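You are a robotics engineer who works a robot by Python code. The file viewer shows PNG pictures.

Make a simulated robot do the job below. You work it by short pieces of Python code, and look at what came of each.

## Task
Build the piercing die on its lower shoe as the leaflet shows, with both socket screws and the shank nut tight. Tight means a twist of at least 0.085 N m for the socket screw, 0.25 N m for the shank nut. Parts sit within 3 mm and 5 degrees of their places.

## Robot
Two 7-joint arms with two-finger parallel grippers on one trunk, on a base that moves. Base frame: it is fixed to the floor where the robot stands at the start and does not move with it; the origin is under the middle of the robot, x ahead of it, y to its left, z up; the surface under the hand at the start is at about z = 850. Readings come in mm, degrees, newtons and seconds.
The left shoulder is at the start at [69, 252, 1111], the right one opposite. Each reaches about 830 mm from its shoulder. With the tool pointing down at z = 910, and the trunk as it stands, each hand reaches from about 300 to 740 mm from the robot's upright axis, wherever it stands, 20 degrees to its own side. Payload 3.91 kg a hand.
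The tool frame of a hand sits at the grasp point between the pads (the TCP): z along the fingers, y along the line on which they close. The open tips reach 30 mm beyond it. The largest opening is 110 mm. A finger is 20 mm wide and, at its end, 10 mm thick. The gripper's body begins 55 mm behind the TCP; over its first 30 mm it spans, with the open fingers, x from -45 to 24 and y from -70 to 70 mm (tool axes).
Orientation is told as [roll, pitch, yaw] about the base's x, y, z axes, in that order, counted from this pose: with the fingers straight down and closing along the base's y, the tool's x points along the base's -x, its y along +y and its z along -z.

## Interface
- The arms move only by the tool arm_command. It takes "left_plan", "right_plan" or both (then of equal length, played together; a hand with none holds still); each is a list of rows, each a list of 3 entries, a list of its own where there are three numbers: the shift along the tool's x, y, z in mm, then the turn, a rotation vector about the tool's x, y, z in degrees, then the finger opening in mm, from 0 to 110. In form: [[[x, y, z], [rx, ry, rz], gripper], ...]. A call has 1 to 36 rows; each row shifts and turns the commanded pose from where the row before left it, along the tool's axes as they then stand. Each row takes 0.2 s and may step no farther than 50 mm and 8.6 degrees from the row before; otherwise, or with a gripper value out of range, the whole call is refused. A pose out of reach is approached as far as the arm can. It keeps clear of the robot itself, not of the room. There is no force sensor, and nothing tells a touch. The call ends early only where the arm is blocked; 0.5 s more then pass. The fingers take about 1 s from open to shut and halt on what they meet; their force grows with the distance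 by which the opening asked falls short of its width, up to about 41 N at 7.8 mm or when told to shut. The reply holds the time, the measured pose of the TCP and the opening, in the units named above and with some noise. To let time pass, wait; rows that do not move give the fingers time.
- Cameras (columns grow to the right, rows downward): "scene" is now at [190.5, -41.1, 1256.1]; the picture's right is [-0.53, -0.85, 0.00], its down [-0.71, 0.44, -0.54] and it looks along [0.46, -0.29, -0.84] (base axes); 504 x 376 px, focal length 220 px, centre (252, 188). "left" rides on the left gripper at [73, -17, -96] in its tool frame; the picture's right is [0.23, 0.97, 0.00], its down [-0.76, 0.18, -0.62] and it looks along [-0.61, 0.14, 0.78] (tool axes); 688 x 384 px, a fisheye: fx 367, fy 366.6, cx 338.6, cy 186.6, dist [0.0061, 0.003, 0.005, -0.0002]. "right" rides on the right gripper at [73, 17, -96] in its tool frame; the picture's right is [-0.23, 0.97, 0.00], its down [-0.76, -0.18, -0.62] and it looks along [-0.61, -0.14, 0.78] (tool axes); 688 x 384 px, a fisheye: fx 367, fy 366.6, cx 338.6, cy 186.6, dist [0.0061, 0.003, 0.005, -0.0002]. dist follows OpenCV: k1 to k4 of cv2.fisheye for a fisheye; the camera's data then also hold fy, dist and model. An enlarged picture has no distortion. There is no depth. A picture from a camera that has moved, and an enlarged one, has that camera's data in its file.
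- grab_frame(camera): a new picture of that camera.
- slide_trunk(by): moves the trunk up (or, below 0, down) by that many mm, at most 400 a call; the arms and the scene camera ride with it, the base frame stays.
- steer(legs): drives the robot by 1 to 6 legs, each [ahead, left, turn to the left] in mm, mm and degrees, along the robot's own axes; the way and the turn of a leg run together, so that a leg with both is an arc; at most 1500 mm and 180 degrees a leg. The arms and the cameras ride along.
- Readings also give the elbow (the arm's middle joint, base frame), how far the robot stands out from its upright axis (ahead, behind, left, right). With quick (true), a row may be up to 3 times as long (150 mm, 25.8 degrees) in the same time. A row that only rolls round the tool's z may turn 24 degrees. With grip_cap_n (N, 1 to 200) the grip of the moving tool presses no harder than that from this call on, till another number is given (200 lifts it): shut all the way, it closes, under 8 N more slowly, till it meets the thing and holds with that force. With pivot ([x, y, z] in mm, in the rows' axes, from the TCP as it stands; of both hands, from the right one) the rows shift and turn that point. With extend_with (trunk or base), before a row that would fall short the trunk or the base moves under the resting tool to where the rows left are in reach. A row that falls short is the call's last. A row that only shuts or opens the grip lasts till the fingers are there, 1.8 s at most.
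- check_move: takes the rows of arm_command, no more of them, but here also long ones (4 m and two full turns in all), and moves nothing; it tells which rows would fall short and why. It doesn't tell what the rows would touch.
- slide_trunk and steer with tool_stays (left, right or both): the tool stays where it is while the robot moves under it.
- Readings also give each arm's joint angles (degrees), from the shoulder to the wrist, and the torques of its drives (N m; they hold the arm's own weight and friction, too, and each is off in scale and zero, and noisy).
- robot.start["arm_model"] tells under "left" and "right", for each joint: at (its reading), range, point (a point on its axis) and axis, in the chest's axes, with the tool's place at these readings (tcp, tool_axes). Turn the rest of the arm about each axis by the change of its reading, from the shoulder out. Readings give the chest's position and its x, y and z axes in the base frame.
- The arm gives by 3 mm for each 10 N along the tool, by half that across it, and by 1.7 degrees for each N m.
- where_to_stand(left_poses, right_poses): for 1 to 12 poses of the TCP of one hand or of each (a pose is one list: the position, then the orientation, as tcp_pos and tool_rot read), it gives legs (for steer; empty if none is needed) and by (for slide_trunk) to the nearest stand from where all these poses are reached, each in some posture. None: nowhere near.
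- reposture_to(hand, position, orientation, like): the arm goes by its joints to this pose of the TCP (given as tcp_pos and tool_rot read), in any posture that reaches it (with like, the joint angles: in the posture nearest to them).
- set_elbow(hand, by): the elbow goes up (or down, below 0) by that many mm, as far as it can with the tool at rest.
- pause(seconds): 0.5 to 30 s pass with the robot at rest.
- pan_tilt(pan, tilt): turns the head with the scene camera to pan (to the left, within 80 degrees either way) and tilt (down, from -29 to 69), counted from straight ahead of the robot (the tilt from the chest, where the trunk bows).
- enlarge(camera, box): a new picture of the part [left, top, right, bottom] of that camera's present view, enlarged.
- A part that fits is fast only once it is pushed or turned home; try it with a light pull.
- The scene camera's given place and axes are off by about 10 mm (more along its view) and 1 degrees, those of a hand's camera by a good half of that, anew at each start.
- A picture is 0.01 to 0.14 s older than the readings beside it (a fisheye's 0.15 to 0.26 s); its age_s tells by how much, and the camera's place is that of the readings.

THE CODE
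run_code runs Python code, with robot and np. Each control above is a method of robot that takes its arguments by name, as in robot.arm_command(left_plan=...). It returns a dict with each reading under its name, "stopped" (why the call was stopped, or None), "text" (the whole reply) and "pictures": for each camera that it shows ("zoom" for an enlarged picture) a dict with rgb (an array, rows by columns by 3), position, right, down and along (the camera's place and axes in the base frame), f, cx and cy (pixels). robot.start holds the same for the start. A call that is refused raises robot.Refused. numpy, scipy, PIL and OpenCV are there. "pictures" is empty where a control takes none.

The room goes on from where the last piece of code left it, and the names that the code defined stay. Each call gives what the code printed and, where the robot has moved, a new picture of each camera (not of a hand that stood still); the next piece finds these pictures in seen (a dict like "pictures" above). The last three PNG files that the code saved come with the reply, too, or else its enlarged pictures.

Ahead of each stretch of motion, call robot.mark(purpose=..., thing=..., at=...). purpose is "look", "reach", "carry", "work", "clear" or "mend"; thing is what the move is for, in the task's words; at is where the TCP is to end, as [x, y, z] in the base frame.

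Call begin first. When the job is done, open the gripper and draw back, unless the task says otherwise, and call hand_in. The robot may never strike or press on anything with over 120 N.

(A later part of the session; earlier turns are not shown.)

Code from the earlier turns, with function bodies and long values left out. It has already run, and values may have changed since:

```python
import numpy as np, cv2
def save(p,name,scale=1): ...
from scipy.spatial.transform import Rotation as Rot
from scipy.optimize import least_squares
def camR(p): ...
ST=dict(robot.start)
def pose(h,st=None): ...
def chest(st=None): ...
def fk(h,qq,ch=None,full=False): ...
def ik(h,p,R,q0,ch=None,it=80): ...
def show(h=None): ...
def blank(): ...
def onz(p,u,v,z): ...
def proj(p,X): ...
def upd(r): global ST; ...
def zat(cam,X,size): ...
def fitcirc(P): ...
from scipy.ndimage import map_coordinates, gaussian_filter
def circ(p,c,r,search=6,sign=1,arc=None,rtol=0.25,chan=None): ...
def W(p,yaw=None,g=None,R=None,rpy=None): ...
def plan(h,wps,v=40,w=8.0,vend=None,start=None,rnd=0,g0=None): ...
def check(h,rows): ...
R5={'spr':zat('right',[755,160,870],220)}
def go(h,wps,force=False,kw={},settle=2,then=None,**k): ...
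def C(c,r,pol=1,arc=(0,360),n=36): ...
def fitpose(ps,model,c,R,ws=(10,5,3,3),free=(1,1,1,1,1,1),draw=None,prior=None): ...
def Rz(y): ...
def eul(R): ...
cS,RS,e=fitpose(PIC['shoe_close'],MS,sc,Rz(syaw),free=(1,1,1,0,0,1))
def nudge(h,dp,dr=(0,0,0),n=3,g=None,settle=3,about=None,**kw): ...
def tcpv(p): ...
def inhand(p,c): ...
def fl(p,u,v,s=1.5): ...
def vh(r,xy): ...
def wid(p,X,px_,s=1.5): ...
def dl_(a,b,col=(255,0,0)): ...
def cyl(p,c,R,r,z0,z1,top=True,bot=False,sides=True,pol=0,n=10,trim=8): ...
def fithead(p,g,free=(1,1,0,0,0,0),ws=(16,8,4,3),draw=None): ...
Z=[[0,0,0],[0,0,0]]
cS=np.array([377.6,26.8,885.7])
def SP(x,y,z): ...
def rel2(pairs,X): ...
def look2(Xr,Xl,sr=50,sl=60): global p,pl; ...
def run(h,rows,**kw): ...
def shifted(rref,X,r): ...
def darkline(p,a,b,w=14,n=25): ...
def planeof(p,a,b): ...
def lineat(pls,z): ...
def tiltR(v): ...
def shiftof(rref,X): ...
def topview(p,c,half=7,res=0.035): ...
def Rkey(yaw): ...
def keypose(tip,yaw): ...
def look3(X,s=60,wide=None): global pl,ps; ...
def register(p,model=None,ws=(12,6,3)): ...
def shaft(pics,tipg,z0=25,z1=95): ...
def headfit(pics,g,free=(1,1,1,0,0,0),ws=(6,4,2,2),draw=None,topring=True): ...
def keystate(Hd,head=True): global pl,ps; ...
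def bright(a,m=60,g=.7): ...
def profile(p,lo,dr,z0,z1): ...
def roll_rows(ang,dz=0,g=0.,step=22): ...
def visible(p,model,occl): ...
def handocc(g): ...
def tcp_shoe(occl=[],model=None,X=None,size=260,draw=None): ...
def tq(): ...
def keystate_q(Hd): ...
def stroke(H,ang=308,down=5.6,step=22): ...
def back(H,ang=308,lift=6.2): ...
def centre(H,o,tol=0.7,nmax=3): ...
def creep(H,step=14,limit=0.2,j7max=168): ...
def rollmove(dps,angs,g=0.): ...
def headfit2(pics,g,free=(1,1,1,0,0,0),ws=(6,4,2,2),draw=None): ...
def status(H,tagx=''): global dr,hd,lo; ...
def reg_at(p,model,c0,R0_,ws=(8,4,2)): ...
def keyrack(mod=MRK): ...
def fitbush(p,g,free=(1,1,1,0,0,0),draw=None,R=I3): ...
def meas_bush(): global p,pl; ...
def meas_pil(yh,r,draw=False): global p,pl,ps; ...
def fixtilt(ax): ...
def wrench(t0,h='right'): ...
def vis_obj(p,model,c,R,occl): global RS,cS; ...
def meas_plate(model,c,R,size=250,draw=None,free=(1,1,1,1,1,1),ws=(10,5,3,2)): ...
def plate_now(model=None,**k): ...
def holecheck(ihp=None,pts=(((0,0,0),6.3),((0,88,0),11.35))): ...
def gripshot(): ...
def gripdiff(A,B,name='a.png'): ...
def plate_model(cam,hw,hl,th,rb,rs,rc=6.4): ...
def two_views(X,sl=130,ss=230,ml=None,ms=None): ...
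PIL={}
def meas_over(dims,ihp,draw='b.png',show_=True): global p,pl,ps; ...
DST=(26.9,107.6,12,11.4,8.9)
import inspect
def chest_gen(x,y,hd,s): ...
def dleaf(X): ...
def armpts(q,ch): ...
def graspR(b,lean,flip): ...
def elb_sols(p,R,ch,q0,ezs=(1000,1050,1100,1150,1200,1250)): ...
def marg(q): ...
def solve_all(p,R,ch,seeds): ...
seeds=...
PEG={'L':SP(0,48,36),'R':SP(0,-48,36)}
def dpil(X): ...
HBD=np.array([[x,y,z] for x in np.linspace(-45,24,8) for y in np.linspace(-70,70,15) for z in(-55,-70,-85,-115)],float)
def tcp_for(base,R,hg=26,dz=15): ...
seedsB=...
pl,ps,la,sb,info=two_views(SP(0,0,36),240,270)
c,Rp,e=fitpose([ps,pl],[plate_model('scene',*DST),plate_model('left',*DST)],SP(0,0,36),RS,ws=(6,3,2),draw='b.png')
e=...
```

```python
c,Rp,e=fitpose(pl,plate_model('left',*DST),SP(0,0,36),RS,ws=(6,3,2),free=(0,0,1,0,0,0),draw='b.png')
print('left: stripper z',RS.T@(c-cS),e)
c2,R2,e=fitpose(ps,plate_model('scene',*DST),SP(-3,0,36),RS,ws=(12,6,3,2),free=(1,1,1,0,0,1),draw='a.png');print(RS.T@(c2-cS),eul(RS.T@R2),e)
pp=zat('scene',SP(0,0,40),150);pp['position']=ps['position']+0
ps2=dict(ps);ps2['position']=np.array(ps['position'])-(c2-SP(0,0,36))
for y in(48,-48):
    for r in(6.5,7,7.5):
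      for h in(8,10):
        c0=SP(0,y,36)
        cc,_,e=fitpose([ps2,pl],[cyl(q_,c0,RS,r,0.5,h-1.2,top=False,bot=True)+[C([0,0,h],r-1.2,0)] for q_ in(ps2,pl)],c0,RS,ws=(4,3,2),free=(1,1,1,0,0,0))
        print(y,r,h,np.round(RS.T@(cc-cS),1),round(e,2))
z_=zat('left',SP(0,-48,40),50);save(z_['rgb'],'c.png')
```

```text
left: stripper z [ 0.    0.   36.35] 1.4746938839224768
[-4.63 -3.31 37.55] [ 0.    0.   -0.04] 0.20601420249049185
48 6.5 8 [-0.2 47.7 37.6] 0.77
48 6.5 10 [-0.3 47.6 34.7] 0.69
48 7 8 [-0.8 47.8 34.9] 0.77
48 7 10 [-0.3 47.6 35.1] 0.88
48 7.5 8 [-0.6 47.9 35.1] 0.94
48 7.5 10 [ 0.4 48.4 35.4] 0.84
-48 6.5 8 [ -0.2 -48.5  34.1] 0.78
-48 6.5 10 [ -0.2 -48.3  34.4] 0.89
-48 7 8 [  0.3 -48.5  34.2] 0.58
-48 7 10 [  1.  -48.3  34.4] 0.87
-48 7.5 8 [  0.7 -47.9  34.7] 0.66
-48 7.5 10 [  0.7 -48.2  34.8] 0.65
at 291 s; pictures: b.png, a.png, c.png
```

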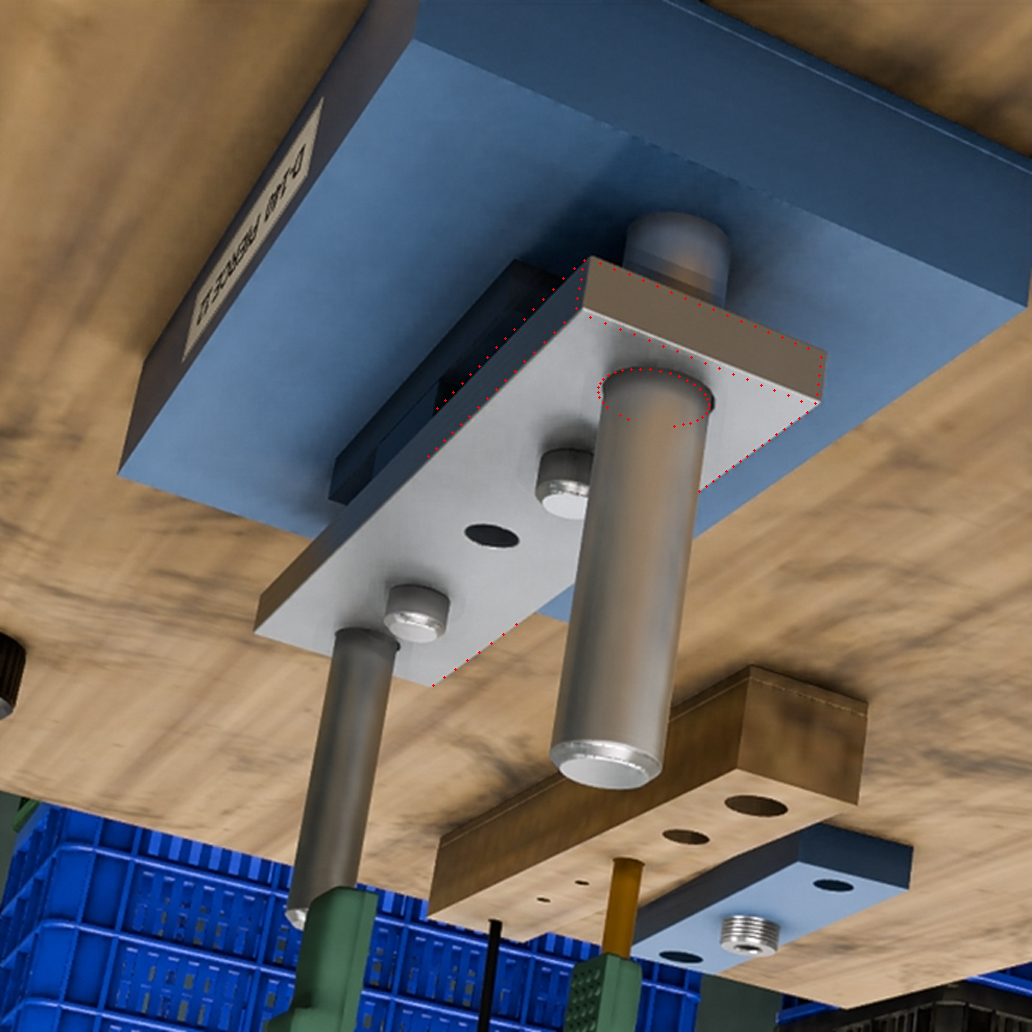

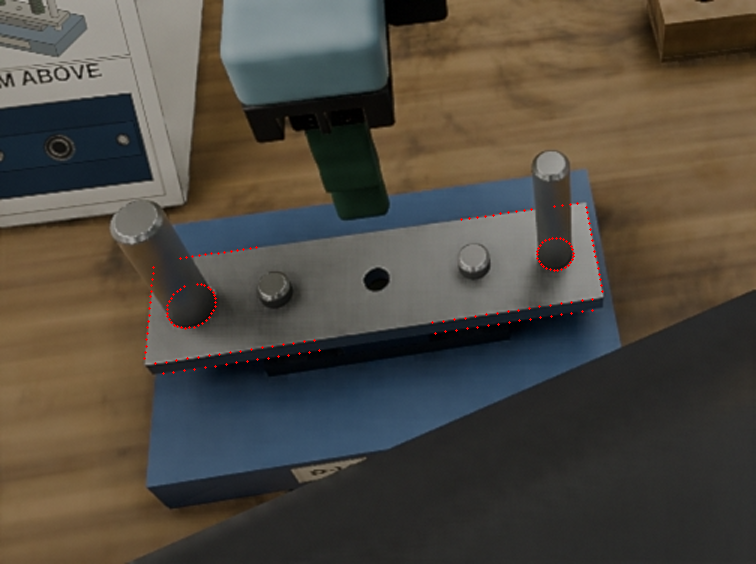

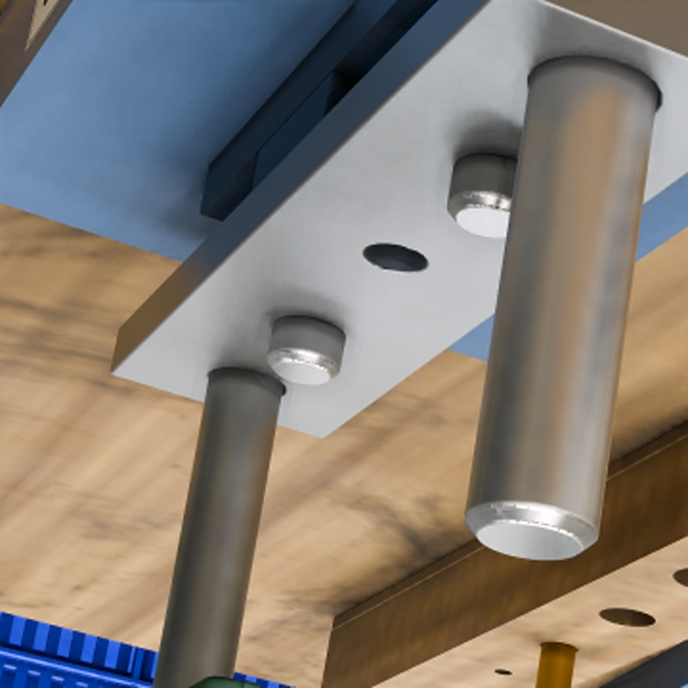

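```python
robot.mark(purpose="reach",thing="first spring",at=[739,99,888])
r=robot.steer(legs=[[0,0,33]],tool_stays='right');upd(r);print(r['text'][:300]);show('right');print(ST['right_elbow'],ST['left_tcp_pos'],ST['stands out'])
```

```text
time: 295.7
left_tcp_pos: [48.6, 488.6, 1100.4]
left_tool_rot: [0.5, -35.3, -44.4]
left_grip_width: 110.1
left_joint angles: [81.7, 82.1, -61.9, 117.5, 118.5, -75.5, -55.4]
left_joint torques: [9.03, 4.58, 7.38, 0.55, 0.48, 0.21, 0.15]
left_elbow: [-327.4, 484.0, 1218.7]
right_tcp_pos: [393.8, 20.9,
right [393.8, 20.9, 1046.1] [0.3, 0.0, -94.4] g 56.0 q [97.2, 65.9, -82.1, 140.8, -90.6, 93.4, 32.7] tq [10.85, 0.32, 5.78, 0.37, 0.08, -0.01, 0.0]
t 295.7 base [4.4, -2.2, 43.4] chest [5.7, 4.2, 1238.2] [ 0.7   0.67 -0.24] stopped None
[511.6, -262.2, 1218.0] [48.6, 488.6, 1100.4] [442.0, 280.0, 647.0, 608.0]
at 296 s; pictures: scene, left
```

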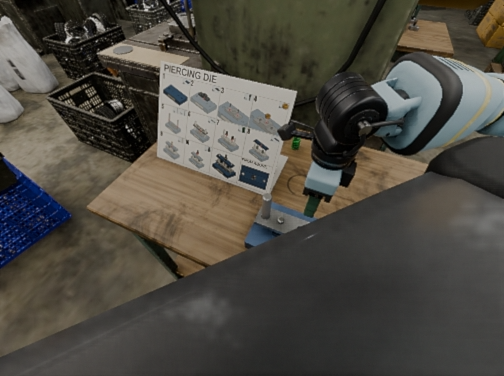

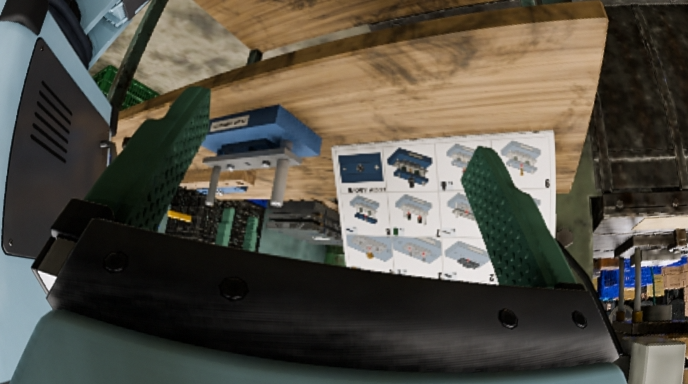

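```python
def simpath(rows,ch=None,q0=None,start=None,verbose=False,obs=None):
    P,R=start or pose('right');q=np.array(ST['right_joint angles'] if q0 is None else q0,float);ch=ch or chest();out=[]
    for r in rows:
        P=P+R@np.array(r[0]);R=R@Rot.from_rotvec(np.radians(r[1])).as_matrix();q,ok=ik('right',P,R,q,ch)
        X,rr=armpts(q,ch);g=r[2]/2
        F=P+np.array([[x,s*y,z] for x in(-10,10) for s in(1,-1) for y in(g,g+10) for z in(30,10,-20,-45)])@R.T
        H=np.r_[P+HBD@R.T,F];el=fk('right',q,ch,True)[2][3]
        out.append([ok,min((dleaf(X)-rr).min(),dleaf(H).min()),min((dpil(X)-rr).min(),dpil(H).min()),min((X[:,2]-rr).min(),F[:,2].min())-850.5,marg(q)])
        if verbose: print(np.round(P),np.round(q),np.round(el),np.round(out[-1]))
    o=np.array(out);print('rows',len(rows),'ok',o[:,0].all(),'leaf %.0f pil %.0f table %.0f margin %.0f'%tuple(o[:,1:].min(0)),'q',np.round(q));return q,(P,R)
RA=graspR(85,38,1);GA=tcp_for([740,108,850.5],RA);print(GA)
preA=GA-RA[:,2]*45+[0,0,20]
wps=[W([520,-10,1030],R=graspR(85,12,1),g=56),W([690,25,975],R=graspR(85,34,1),g=56),W(preA,R=RA,g=56)]
rows=plan('right',wps,v=35,w=6,rnd=40);simpath(rows,verbose=True);print(check('right',rows))
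print(np.round(onz(zat('scene',[740,108,870],120),(252,188),870)))
```

```text
[739.2   98.8  888.32]
[ 410.   17. 1044.] [ 97.  69. -82. 140. -92.  92.  29.] [ 507. -280. 1219.] [  1. 166.  64. 163.   4.]
[ 443.    9. 1040.] [ 95.  75. -82. 137. -93.  87.  20.] [ 494. -310. 1220.] [  1. 149.  65. 158.   7.]
[ 475.    1. 1036.] [ 94.  79. -81. 133. -94.  83.  12.] [ 482. -333. 1222.] [  1. 130.  81. 154.  11.]
[ 507.   -5. 1031.] [ 93.  82. -82. 128. -94.  78.   5.] [ 473. -348. 1223.] [  1. 110.  91. 149.  16.]
[ 540.   -5. 1023.] [ 92.  83. -82. 123. -93.  73.  -2.] [ 469. -354. 1223.] [  1.  91. 106. 141.  21.]
[ 571.    0. 1014.] [ 90.  83. -83. 117. -92.  67.  -8.] [ 470. -352. 1220.] [  1.  76. 127. 131.  27.]
[ 603.    7. 1003.] [ 89.  82. -83. 110. -89.  61. -15.] [ 473. -347. 1217.] [  1.  69. 153. 121.  34.]
[634.  13. 993.] [ 88.  80. -83. 102. -85.  56. -22.] [ 478. -338. 1212.] [  1.  69. 182. 111.  42.]
[665.  20. 983.] [ 86.  77. -83.  94. -80.  52. -30.] [ 485. -326. 1205.] [  1.  69. 212. 101.  50.]
[693.  32. 971.] [ 84.  73. -83.  86. -74.  49. -38.] [ 493. -308. 1195.] [  1.  76. 210.  90.  58.]
[716.  51. 958.] [ 83.  68. -82.  78. -70.  48. -44.] [ 503. -282. 1183.] [  1.  83. 197.  77.  65.]
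[730.  65. 948.] [ 82.  64. -81.  71. -68.  48. -48.] [ 508. -262. 1173.] [  1.  92. 187.  68.  66.]
[737.  71. 944.] [ 81.  62. -81.  68. -67.  48. -50.] [ 510. -252. 1169.] [  1.  97. 181.  63.  66.]
rows 13 ok True leaf 69 pil 64 table 63 margin 4 q [ 81.  62. -81.  68. -67.  48. -50.]
every row is in reach
Traceback (most recent call last):
  File "code128", line 15, in <module>
    print(np.round(onz(zat('scene',[740,108,870],120),(252,188),870)))
                   ~~~^^^^^^^^^^^^^^^^^^^^^^^^^^^^^^^^^^^^^^^^^^^^^^
TypeError: onz() missing 1 required positional argument: 'z'
at 296 s; pictures: scene, 869_zoom.png
```

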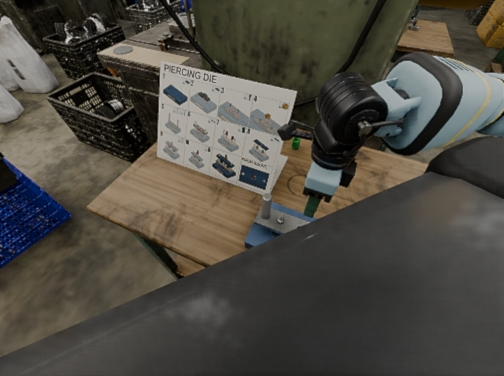

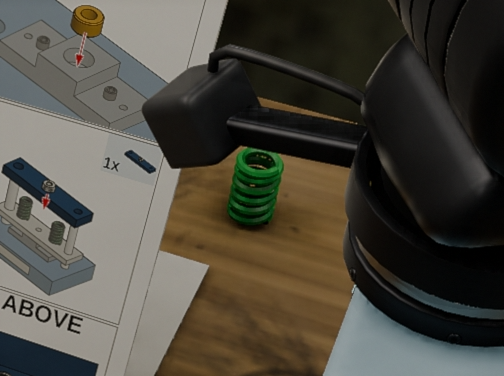

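```python
go('right',wps,v=35,w=6,rnd=40,settle=3);show('right');print(ST['right_elbow'])
pA=zat('right',[740,108,875],80);pB=zat('right',[773,222,875],120)
```

```text
right [735.8, 72.6, 943.6] [0.0, 37.7, -95.2] g 56.0 q [80.8, 62.4, -79.3, 68.5, -67.9, 48.2, -49.1] tq [16.57, 5.75, 6.96, 1.23, 0.33, -0.54, 0.05]
t 299.0 base [4.4, -2.2, 43.4] chest [5.8, 4.4, 1238.0] [ 0.7   0.67 -0.24] stopped None
[509.3, -252.5, 1164.6]
at 299 s; pictures: scene, right, 874_zoom.png, 875_zoom.png
```

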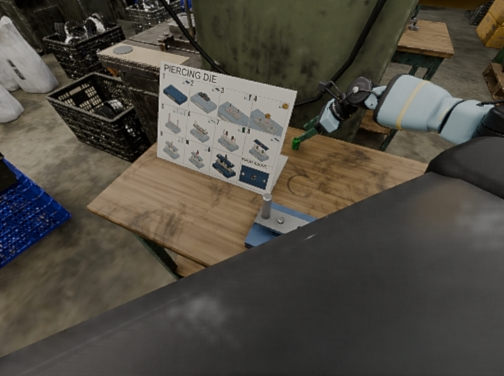

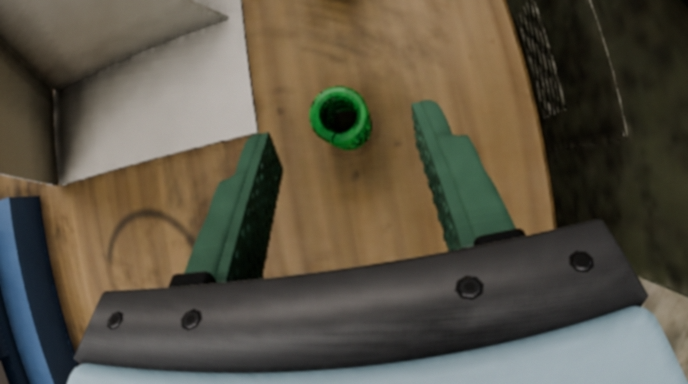

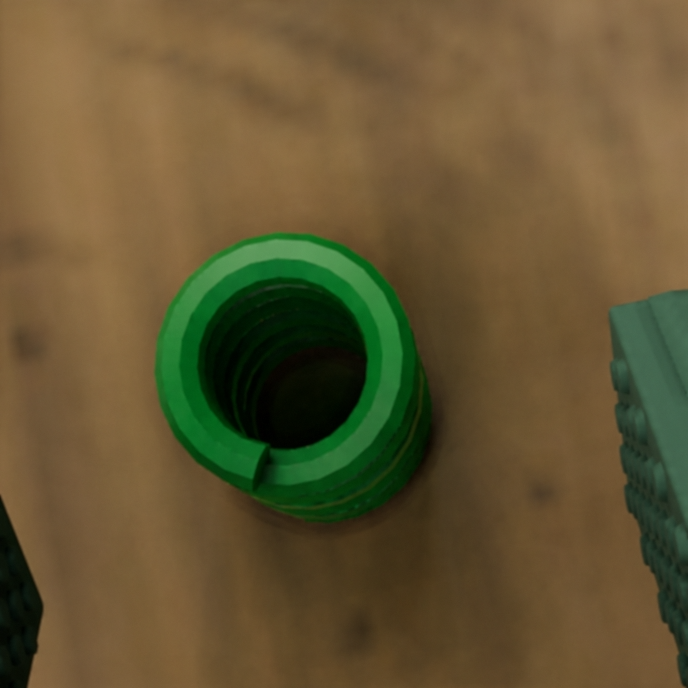

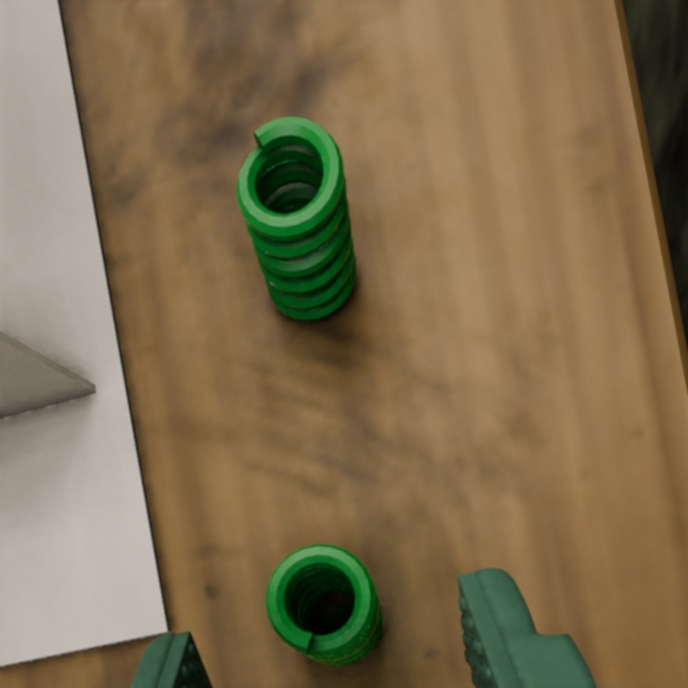

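```python
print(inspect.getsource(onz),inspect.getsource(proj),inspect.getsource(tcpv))
def gmask(p):
    a=p['rgb'].astype(float);a=gaussian_filter(a,(0.7,0.7,0));return (a[...,1]>1.55*a[...,0]+2)&(a[...,1]>1.5*a[...,2])&(a[...,1]>14)
def blob(p,X):
    m=gmask(p).astype(np.uint8);m=cv2.morphologyEx(m,cv2.MORPH_CLOSE,np.ones((5,5),np.uint8));n,lab,st,ce=cv2.connectedComponentsWithStats(m);u=proj(p,np.array(X,float))
    k=min([i for i in range(1,n) if st[i,4]>150],key=lambda i:np.linalg.norm(ce[i]-u));ys,xs=np.nonzero(lab==k);return np.c_[xs,ys]+.5
TH=np.radians(np.arange(0,360,5));EE=np.c_[np.cos(TH),np.sin(TH),0*TH];DD=EE[::2,:2]
def supp(U): return (U@DD.T).max(0)
def sprsil(p,c,r,h,b=2.,R=np.eye(3)):
    X=np.r_[EE*r+[0,0,b],EE*r+[0,0,h-b],EE*(r-b*.6),EE*(r-b*.6)+[0,0,h]];return supp(proj(p,np.array(c)+X@R.T))
pS=zat('scene',[740,108,870],80)
obs=[(pA,0),(pB,0),(R5['spr'],0),(pB,1)]
SU=[supp(blob(p_,[[740,108,870],[773,222,870]][k]))+.5 for p_,k in obs]
def f(x):
    return np.concatenate([(sprsil(p_,[x[2*k],x[2*k+1],850.5],x[4],x[5])-s)/p_['f']*np.linalg.norm(np.array(p_['position'])-[740,150,870])*(0.2 if p_ is R5['spr'] else 1) for (p_,k),s in zip(obs,SU)])
s=least_squares(f,[740,108,773,222,12.5,40],loss='soft_l1',f_scale=.3);print(s.x,np.std(s.fun))
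CA=np.r_[s.x[:2],850.5];CB=np.r_[s.x[2:4],850.5];RSP,HSP=s.x[4:]
im=pB['rgb'].copy()
for c in(CA,CB):
    for z in(2,HSP-2):
        for u in proj(pB,c+EE*RSP+[0,0,z]): cv2.circle(im,(int(u[0]),int(u[1])),1,(255,0,0),-1)
save(im,'a.png');save(pS['rgb'],'b.png')
print(circ(pA,CA+[0,0,HSP-3],RSP*.65,search=2,sign=1))
print(tcpv(pA)[0],tcpv(pB)[0],pose('right')[0])
```

```text
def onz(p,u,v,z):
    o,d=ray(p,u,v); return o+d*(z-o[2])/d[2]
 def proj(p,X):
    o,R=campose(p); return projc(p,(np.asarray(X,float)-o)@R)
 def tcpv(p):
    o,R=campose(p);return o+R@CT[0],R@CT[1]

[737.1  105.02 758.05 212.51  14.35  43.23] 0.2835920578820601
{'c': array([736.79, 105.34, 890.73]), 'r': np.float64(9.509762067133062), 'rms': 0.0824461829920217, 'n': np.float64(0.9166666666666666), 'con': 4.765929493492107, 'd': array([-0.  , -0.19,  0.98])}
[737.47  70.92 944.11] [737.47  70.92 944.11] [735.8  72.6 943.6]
at 299 s; pictures: a.png, b.png
```

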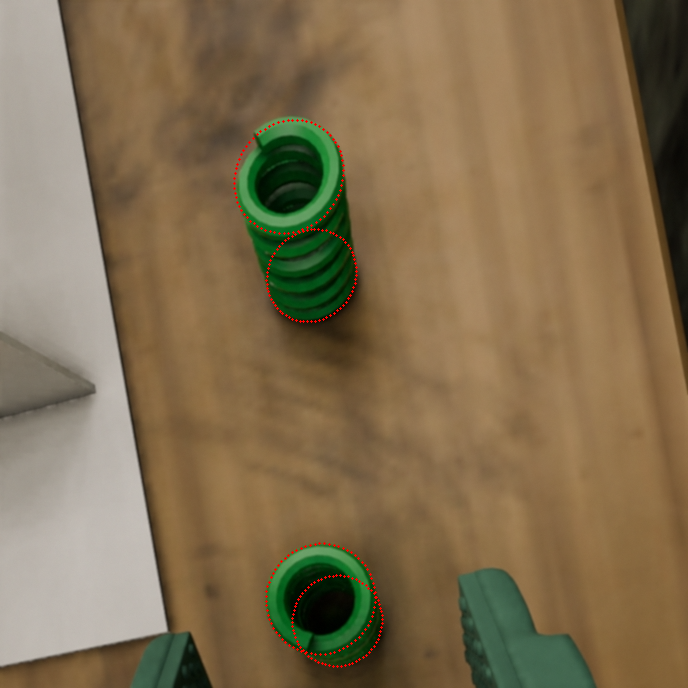

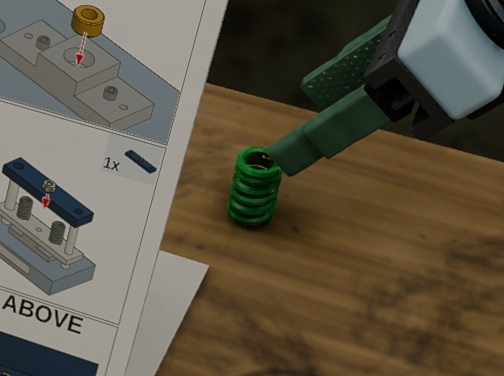

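```python
GA=tcp_for(CA,RA,27,15);P,R=pose('right');d=GA-tcpv(pA)[0];print(GA,d)
robot.mark(purpose="reach",thing="first spring",at=[float(v) for v in np.round(GA)])
go('right',[W(P+d,R=R,g=44)],v=20,settle=2);show('right')
p1=zat('right',CA+[0,0,35],70)
def sprfit(p,c0,z=None):
    su=supp(blob(p,c0+[0,0,30]))+.5
    s=least_squares(lambda x:(sprsil(p,[x[0],x[1],c0[2]+(x[2] if z is None else 0)],RSP,HSP)-su),[c0[0],c0[1],0],loss='cauchy',f_scale=2);return np.array([s.x[0],s.x[1],c0[2]+(s.x[2] if z is None else 0)]),np.median(np.abs(s.fun))
c,e=sprfit(p1,CA,1);print(c,e,inhand(p1,c+[0,0,27]))
```

```text
[736.3   95.82 889.32] [ -1.17  24.9  -54.79]
right [734.6, 95.7, 886.4] [-0.1, 37.7, -95.3] g 43.8 q [76.0, 55.3, -78.7, 60.5, -66.7, 44.4, -53.5] tq [17.2, 5.16, 6.24, 0.94, 0.33, -0.49, 0.05]
t 300.1 base [4.4, -2.2, 43.4] chest [5.8, 4.2, 1238.0] [ 0.7   0.67 -0.24] stopped None
[736.48 106.23 850.5 ] 0.6492791973221159 [ 1.55  0.96 14.09]
at 300 s; pictures: scene, right, 882_zoom.png
```

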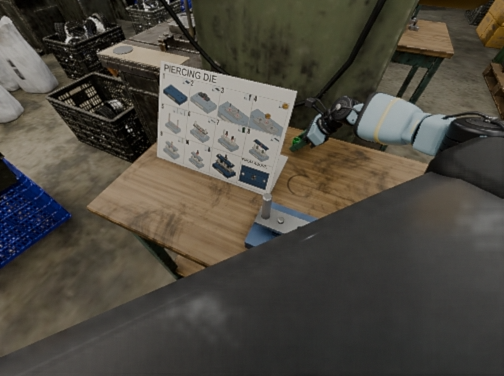

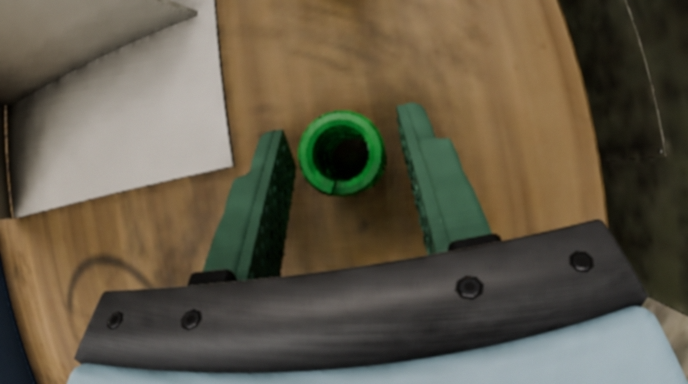

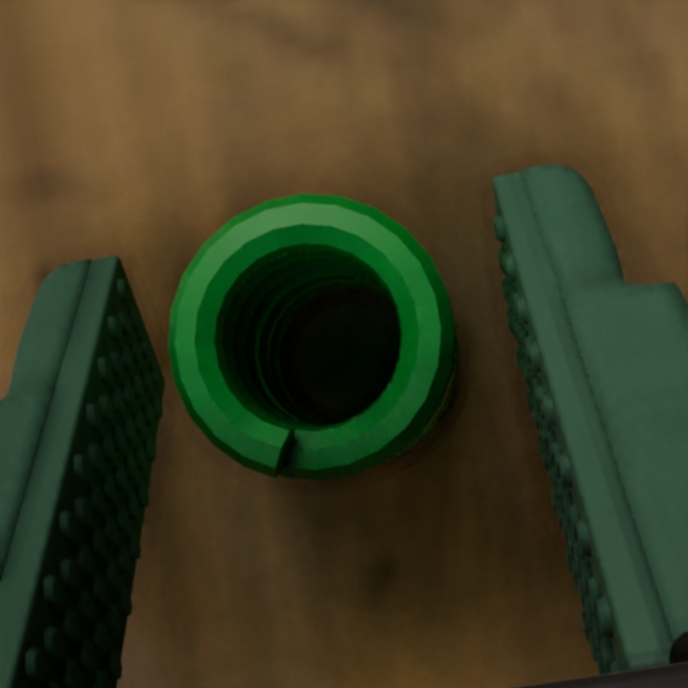

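```python
run('right',[[[0,0.6,0],[0,0,0],36.],[[0,0,0],[0,0,0],0.],Z+[0.]]);show('right')
p2=zat('right',CA+[0,0,35],70);c,e=sprfit(p2,CA,1);IHS=inhand(p2,c);IHAX=tcpv(p2)[1].T@[0,0,1.];print(c,e,IHS,IHAX)
GSA=gripshot()
def fingers(g): 
    return np.array([[x,s*(g/2+y),z] for x in(-10,0,10) for s in(1,-1) for z,t in((30,10),(20,10),(12,16),(0,16),(-20,18),(-45,22)) for y in(0,t/2,t)])
ch=chest()
for b in(175,215,230,240,250,265):
    R=graspR(b,38,1);p_=PEG['R']-R@IHS
    o=[]
    for q in solve_all(p_,R,ch,[np.array([85,55,-90,125,-85,105,-130.])]):
        X,r=armpts(q,ch);o.append((np.round(q).tolist(),round(min((dpil(X)-r).min(),dpil(p_+HBD@R.T).min()))))
    print(b,'finger clr %.1f'%dpil(p_+fingers(38)@R.T).min(),o)
for b in(85,100,110,120):
    R=graspR(b,38,1);p_=PEG['L']-R@IHS
    o=[]
    for q in solve_all(p_,R,ch,[np.array([80,60,-80,130,-100,60,10.])]):
        X,r=armpts(q,ch);o.append((np.round(q).tolist(),round(min((dpil(X)-r).min(),dpil(p_+HBD@R.T).min()))))
    print('L',b,'finger clr %.1f'%dpil(p_+fingers(38)@R.T).min(),o)
```

```text
right [736.0, 98.1, 888.9] [-0.1, 37.7, -95.2] g 28.6 q [76.0, 55.0, -78.6, 59.9, -66.6, 44.6, -53.9] tq [16.84, 6.37, 6.54, 1.19, 0.44, -0.4, 0.0]
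t 301.3 base [4.4, -2.2, 43.4] chest [5.9, 4.4, 1238.0] [ 0.7   0.67 -0.24] stopped None
[737.7  104.68 850.5 ] 13.262998335654686 [-15.26   0.1   35.26] [ 0.61  0.   -0.79]
175 finger clr -3.5 [([77.0, 77.0, -84.0, 124.0, -67.0, 75.0, -93.0], 21)]
215 finger clr 0.6 [([82.0, 62.0, -87.0, 119.0, -72.0, 97.0, -114.0], 23)]
230 finger clr 7.5 [([83.0, 57.0, -89.0, 119.0, -76.0, 103.0, -122.0], 5)]
240 finger clr 11.1 [([84.0, 54.0, -90.0, 120.0, -78.0, 106.0, -127.0], 15)]
250 finger clr 15.0 [([85.0, 52.0, -91.0, 121.0, -81.0, 109.0, -132.0], 19)]
265 finger clr 21.4 [([86.0, 48.0, -93.0, 124.0, -86.0, 113.0, -140.0], 21)]
L 85 finger clr 19.0 []
L 100 finger clr 12.6 [([69.0, 79.0, -83.0, 141.0, -124.0, 41.0, 13.0], 20)]
L 110 finger clr 8.8 [([70.0, 79.0, -82.0, 138.0, -108.0, 40.0, -8.0], 17)]
L 120 finger clr 5.2 [([72.0, 77.0, -82.0, 134.0, -95.0, 43.0, -27.0], 7)]
at 301 s; pictures: scene, right, 886_zoom.png, 887_zoom.png, 888_zoom.png
```

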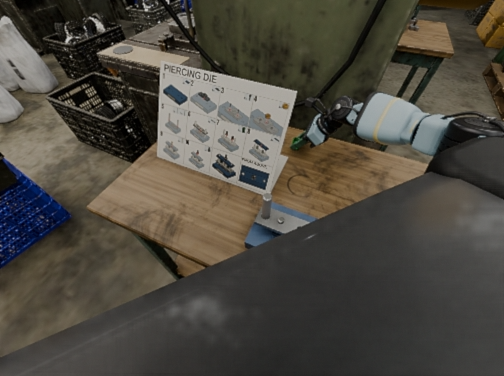

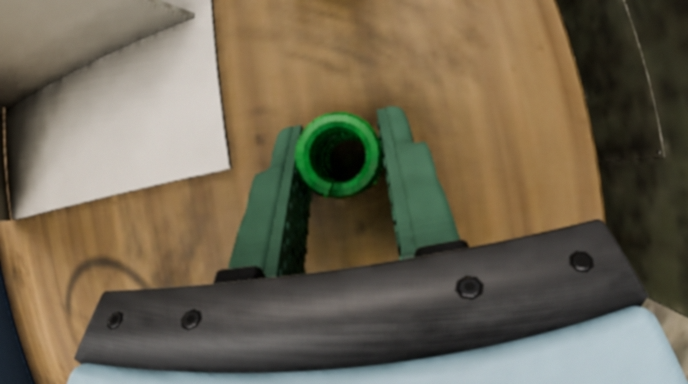

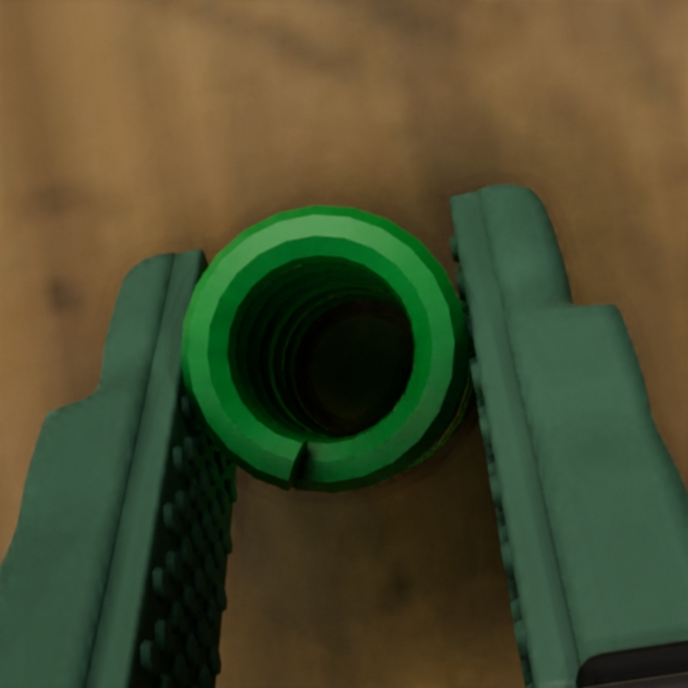

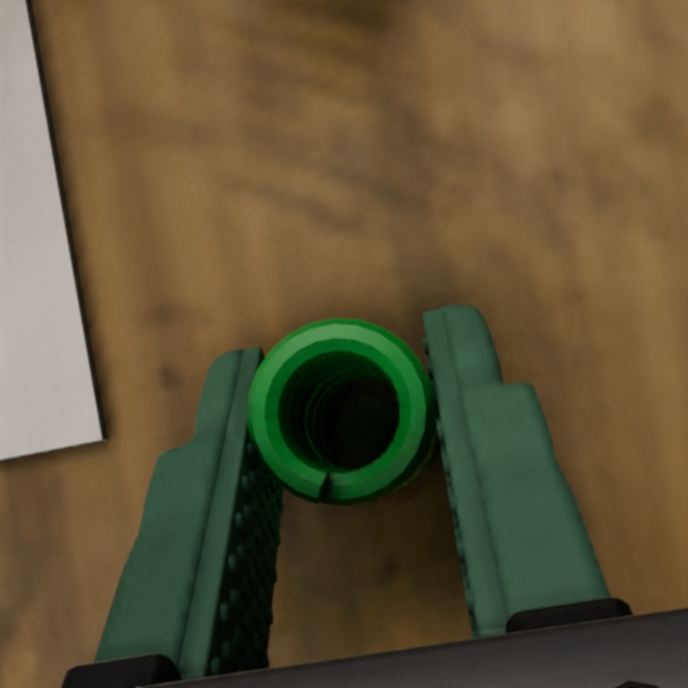

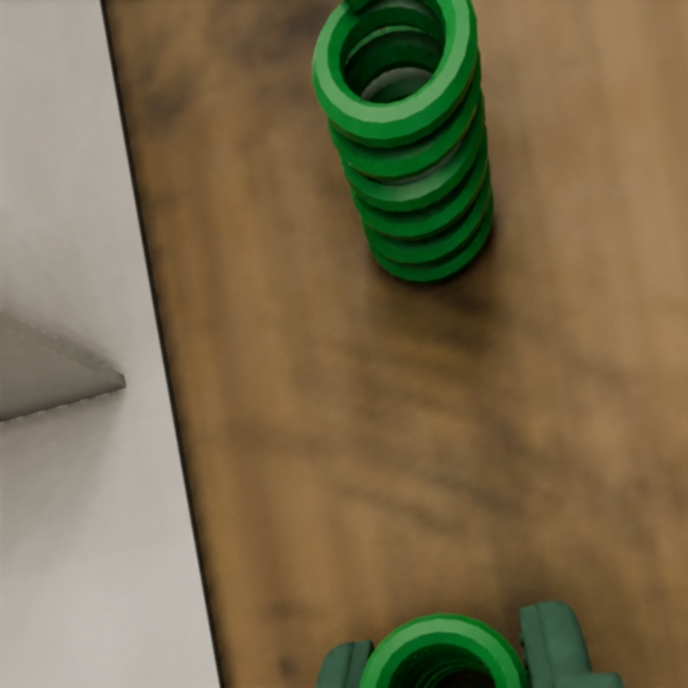

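```python
ci=circ(p2,CA+[0,0,HSP-3],9.5,search=3,sign=1);print(ci);IHS=inhand(p2,ci['c']-[0,0,HSP-3]);print(IHS)
def atbase(b,base,l=38): R=graspR(b,l,1);return W(np.array(base,float)-R@IHS,R=R,g=0)
P,R=pose('right')
wps=[W(P+[0,-10,55],R=R,g=0),atbase(110,[680,30,965]),atbase(170,[540,-20,990]),atbase(225,[430,-25,985]),atbase(248,PEG['R']+[12,0,45]),atbase(248,PEG['R']+[0,0,22])]
rows=plan('right',wps,v=30,w=7.5,rnd=25);simpath(rows,verbose=True);print(check('right',rows));blank()
```

```text
{'c': array([737.19, 104.84, 890.73]), 'r': np.float64(9.472365255545835), 'rms': 0.040624171808142755, 'n': np.float64(0.9444444444444444), 'con': 4.861202548005839, 'd': array([-0.  , -0.08,  1.  ])}
[-15.17  -0.43  35.33]
[736.  96. 903.] [ 78.  56. -79.  62. -67.  46. -52.] [ 511. -222. 1145.] [  1.  99. 158.  23.  60.]
[735.  89. 931.] [ 80.  59. -79.  66. -69.  47. -49.] [ 512. -236. 1159.] [  1.  90. 171.  51.  64.]
[727.  77. 953.] [ 81.  62. -78.  69. -67.  51. -52.] [ 510. -251. 1169.] [  1.  82. 181.  73.  64.]
[713.  58. 970.] [ 81.  66. -77.  72. -64.  57. -59.] [ 507. -268. 1176.] [  1.  73. 190.  90.  58.]
[698.  40. 986.] [ 82.  68. -76.  74. -62.  62. -65.] [ 502. -283. 1183.] [  1.  76. 197. 106.  53.]
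[ 683.   24. 1000.] [ 82.  71. -75.  76. -60.  67. -71.] [ 499. -294. 1189.] [  1.  88. 203. 119.  48.]
[ 667.   16. 1005.] [ 82.  71. -74.  77. -58.  72. -77.] [ 498. -298. 1191.] [  1.  87. 205. 125.  43.]
[ 651.   11. 1008.] [ 83.  72. -74.  78. -58.  76. -82.] [ 497. -299. 1192.] [  1.  82. 206. 128.  39.]
[ 635.    6. 1011.] [ 83.  72. -74.  80. -58.  80. -86.] [ 497. -300. 1193.] [  1.  82. 206. 131.  35.]
[ 619.    0. 1014.] [ 83.  72. -74.  81. -58.  84. -91.] [ 497. -300. 1194.] [  1.  89. 207. 134.  31.]
[ 603.   -5. 1017.] [ 83.  72. -74.  83. -58.  88. -94.] [ 497. -300. 1195.] [  1.  86. 206. 137.  27.]
[ 587.  -10. 1020.] [ 84.  72. -74.  85. -58.  91. -98.] [ 497. -300. 1195.] [  1.  82. 188. 140.  24.]
[ 571.  -15. 1023.] [  84.   72.  -75.   88.  -59.   94. -102.] [ 497. -300. 1196.] [  1.  85. 170. 143.  21.]
[ 554.  -19. 1026.] [  84.   72.  -75.   91.  -59.   97. -105.] [ 497. -300. 1197.] [  1.  90. 153. 146.  18.]
[ 539.  -21. 1027.] [  85.   71.  -75.   93.  -60.  100. -108.] [ 499. -296. 1196.] [  1.  87. 138. 146.  15.]
[ 524.  -20. 1026.] [  85.   70.  -75.   96.  -62.  102. -111.] [ 501. -290. 1194.] [  1.  75. 123. 146.  13.]
[ 510.  -20. 1025.] [  85.   69.  -76.   98.  -63.  104. -114.] [ 503. -284. 1192.] [  1.  69. 110. 145.  11.]
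[ 495.  -20. 1025.] [  85.   68.  -76.  101.  -64.  106. -116.] [ 506. -277. 1190.] [  1.  73.  96. 144.   9.]
[ 480.  -19. 1024.] [  85.   66.  -77.  104.  -65.  108. -118.] [ 508. -270. 1188.] [  1.  82.  83. 144.   7.]
[ 465.  -19. 1023.] [  85.   65.  -77.  107.  -67.  110. -121.] [ 510. -261. 1186.] [  1.  84.  68. 143.   5.]
[ 450.  -18. 1023.] [  85.   63.  -78.  110.  -68.  112. -123.] [ 512. -253. 1183.] [  1.  93.  55. 142.   3.]
[ 435.  -17. 1021.] [  85.   61.  -78.  113.  -69.  113. -124.] [ 515. -242. 1180.] [  1. 107.  42. 140.   2.]
[ 420.  -16. 1016.] [  85.   59.  -79.  116.  -71.  114. -126.] [ 516. -230. 1175.] [  1. 122.  31. 136.   1.]
[ 405.  -14. 1010.] [  85.   56.  -81.  119.  -73.  115. -128.] [ 518. -216. 1170.] [  1. 128.  23. 130.   0.]
[ 390.  -12. 1001.] [  85.   54.  -84.  122.  -76.  115. -130.] [ 519. -201. 1166.] [  1. 131.  18. 120.   0.]
[381. -12. 988.] [  84.   53.  -84.  122.  -77.  114. -129.] [ 518. -197. 1159.] [  1. 132.  15. 108.   1.]
[377. -12. 981.] [  83.   52.  -85.  123.  -78.  113. -129.] [ 517. -195. 1155.] [  1. 132.  13. 101.   2.]
rows 27 ok True leaf 69 pil 13 table 23 margin 0 q [  83.   52.  -85.  123.  -78.  113. -129.]
every row is in reach
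at 301 s; pictures: scene, z.png
```

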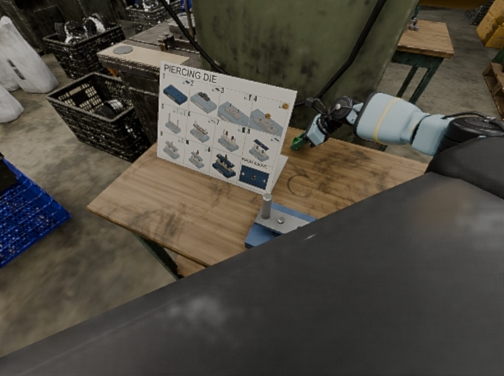

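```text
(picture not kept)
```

```python
wps=[W(P+[0,-10,55],R=R,g=0),atbase(110,[680,30,960]),atbase(170,[540,-20,975]),atbase(220,[430,-28,968]),atbase(242,PEG['R']+[12,0,36]),atbase(242,PEG['R']+[0,0,22])]
rows=plan('right',wps,v=30,w=7.5,rnd=22);simpath(rows)
robot.mark(purpose="carry",thing="first spring",at=[float(v) for v in np.round(atbase(242,PEG['R'])['p'])])
go('right',wps,v=30,w=7.5,rnd=22,settle=3);show('right');print(ST['right_elbow'])
P,R=pose('right');cb=P+R@IHS;print(RS.T@(cb-cS))
p3=zat('right',cb+[0,0,10],90);l3=zat('left',PEG['R']+[0,0,35],110)
```

```text
rows 25 ok True leaf 69 pil 12 table 23 margin 2 q [  82.   54.  -83.  122.  -77.  112. -126.]
right [378.5, -14.6, 979.7] [0.0, 38.0, 61.8] g 28.6 q [91.7, 54.7, -95.5, 121.9, -74.8, 105.0, -128.0] tq [13.3, 1.75, 6.4, 1.82, 0.61, 0.45, 0.01]
t 307.0 base [4.4, -2.2, 43.4] chest [5.4, 4.0, 1238.7] [ 0.7   0.67 -0.24] stopped None
[523.5, -203.3, 1186.6]
[  0.92 -50.34  56.82]
at 307 s; pictures: scene, right, 895_zoom.png, 897_zoom.png
```

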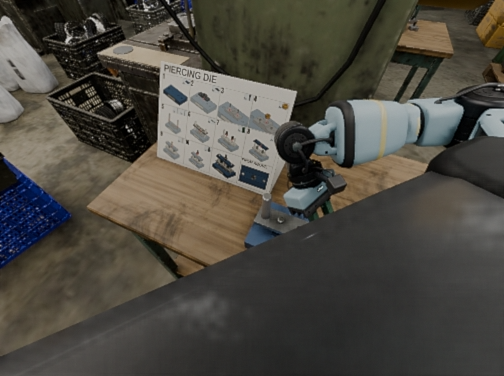

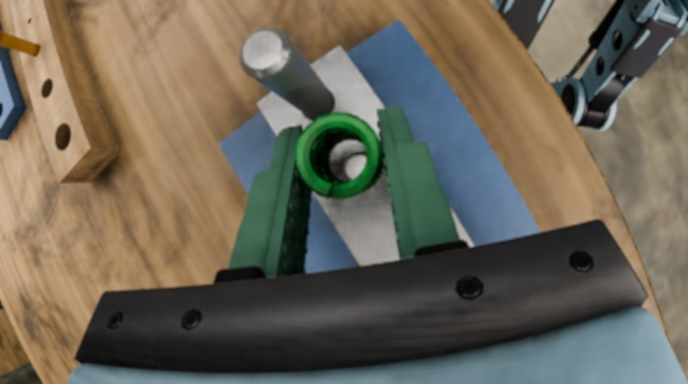

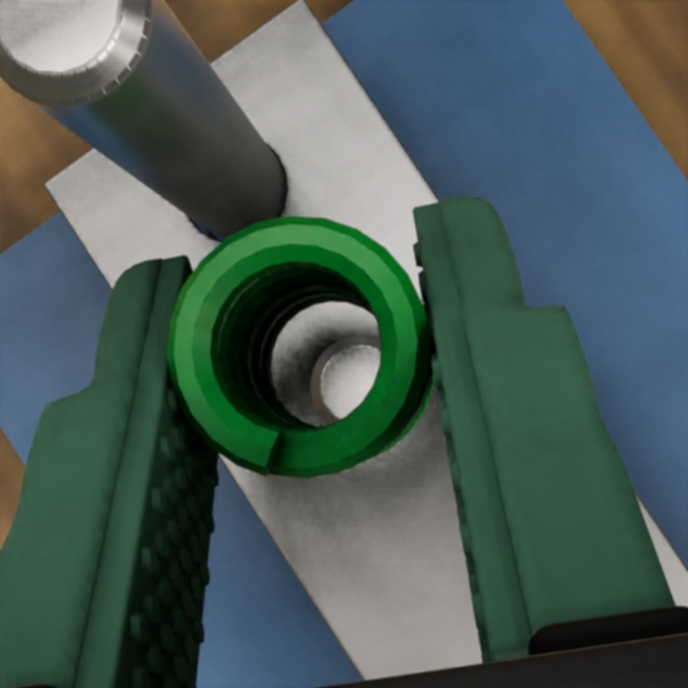

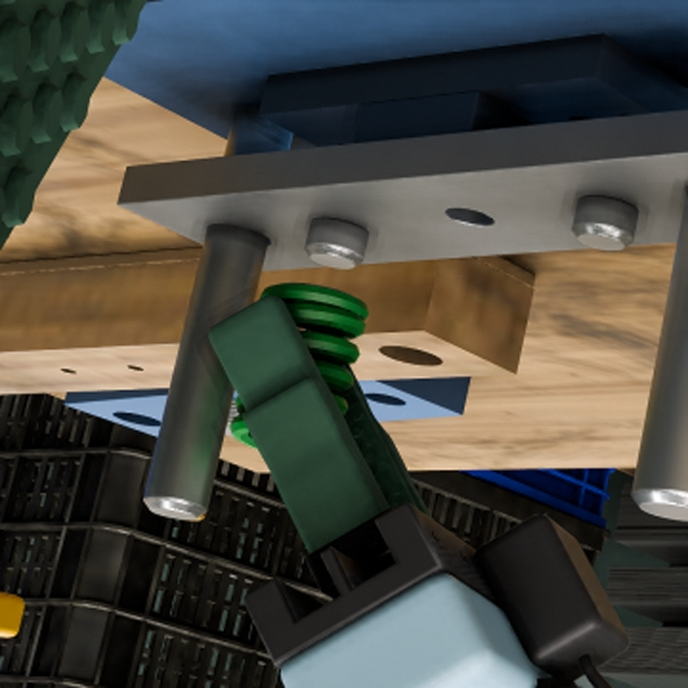

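```python
def pegoff(key,guess=None,draw='a.png'):
    P,R=pose('right');cb=P+R@IHS;p=zat('right',cb+[0,0,10],45);Pv,Rv=tcpv(p);cb=Pv+Rv@IHS
    top=circ(p,cb+Rv@IHAX*(HSP-3),9.5,search=2,sign=1)
    g=PEG[key]+[0,0,9] if guess is None else guess
    im=p['rgb'].copy();az=np.degrees(np.arctan2(*(np.array(p['position'])-cb)[1::-1]))
    k=circ(p,g,5.4,search=4,sign=-1,arc=(az-100,az+100))
    for X,col in((cb+EE*9.5,(255,255,0)),(k['c']+EE*k['r'],(255,0,0)),(top['c']+EE*top['r'],(0,0,255))):
        for u in proj(p,X): cv2.circle(im,(int(u[0]),int(u[1])),1,col,-1)
    save(im,draw);print('top moved',np.round(top['c']-(cb+Rv@IHAX*(HSP-3)),2),'peg',np.round(k['c'],2),round(k['r'],2),round(k['rms'],2),'spring bottom',np.round(cb,2),'tilt',np.round(Rv@IHAX,3))
    return k['c']-[0,0,9]-cb
off=pegoff('R');print(off)
```

```text
top moved [ 0.25 -2.15  0.  ] peg [375.81 -22.15 930.7 ] 5.8 0.57 spring bottom [375.25 -22.93 940.2 ] tilt [0. 0. 1.]
[  0.56   0.78 -18.5 ]
at 307 s; pictures: a.png
```

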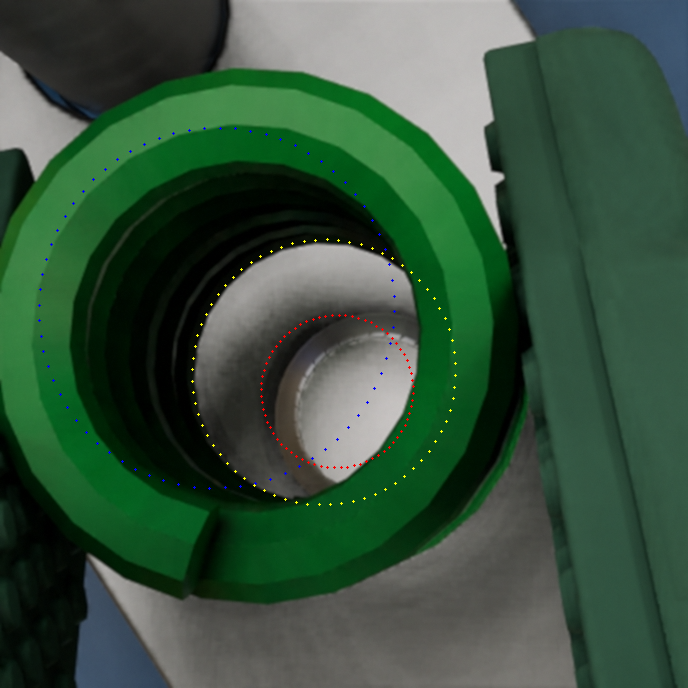

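```python
def pegpts(U,z,r=None):
    P,R=pose('right');p=zat('right',P+R@IHS+[0,0,10],45);Pv,Rv=tcpv(p);cb=Pv+Rv@IHS
    X=np.array([onz(p,u,v,z) for u,v in U]);cc,rr,res=fitcirc(X)
    if r: cc=least_squares(lambda c:np.hypot(*(X[:,:2]-c).T)-r,cc).x
    print(np.round(cc,2),round(rr,2),np.round(cc-cb[:2],2));return cc-cb[:2]
a=pegpts([(295,420),(305,375),(340,342),(390,333),(305,455),(320,476)],930.7)
b=pegpts([(275,415),(290,360),(330,325),(375,317),(285,465),(305,492)],928.9)
b=pegpts([(275,415),(290,360),(330,325),(375,317),(285,465),(305,492)],928.9,7.3)
blank()
```

```text
[374.53 -18.79] 6.31 [-0.73  4.14]
[374.93 -19.04] 7.73 [-0.32  3.89]
[375.22 -19.53] 7.73 [-0.03  3.4 ]
at 307 s; pictures: z.png
```

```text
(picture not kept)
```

```python
nudge('right',[-0.4,3.7,-7],n=2,settle=3);show('right');t1=tq().copy()
def sprview(key,draw='a.png'):
    P,R=pose('right');cb=P+R@IHS;p=zat('right',cb+[0,0,10],45);Pv,Rv=tcpv(p);cb=Pv+Rv@IHS;im=p['rgb'].copy()
    g=np.r_[cb[:2],930.7]
    for X,col in((cb+EE*9.5,(255,255,0)),(g+EE*6.1,(255,0,0))):
        for u in proj(p,X): cv2.circle(im,(int(u[0]),int(u[1])),1,col,-1)
    save(im,draw);print('bottom',np.round(RS.T@(cb-cS),1));save(zat('left',PEG[key]+[0,0,25],80)['rgb'],'b.png')
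sprview('R')
```

```text
right [378.0, -10.4, 970.9] [0.0, 38.0, 61.8] g 28.6 q [90.9, 53.7, -95.7, 120.8, -75.6, 104.5, -128.2] tq [14.43, 1.69, 6.3, 2.07, 0.61, 0.46, 0.0]
t 308.1 base [4.4, -2.2, 43.4] chest [5.5, 4.0, 1238.7] [ 0.7   0.67 -0.24] stopped None
bottom [  0.5 -45.7  49.3]
at 308 s; pictures: scene, right, a.png, b.png
```

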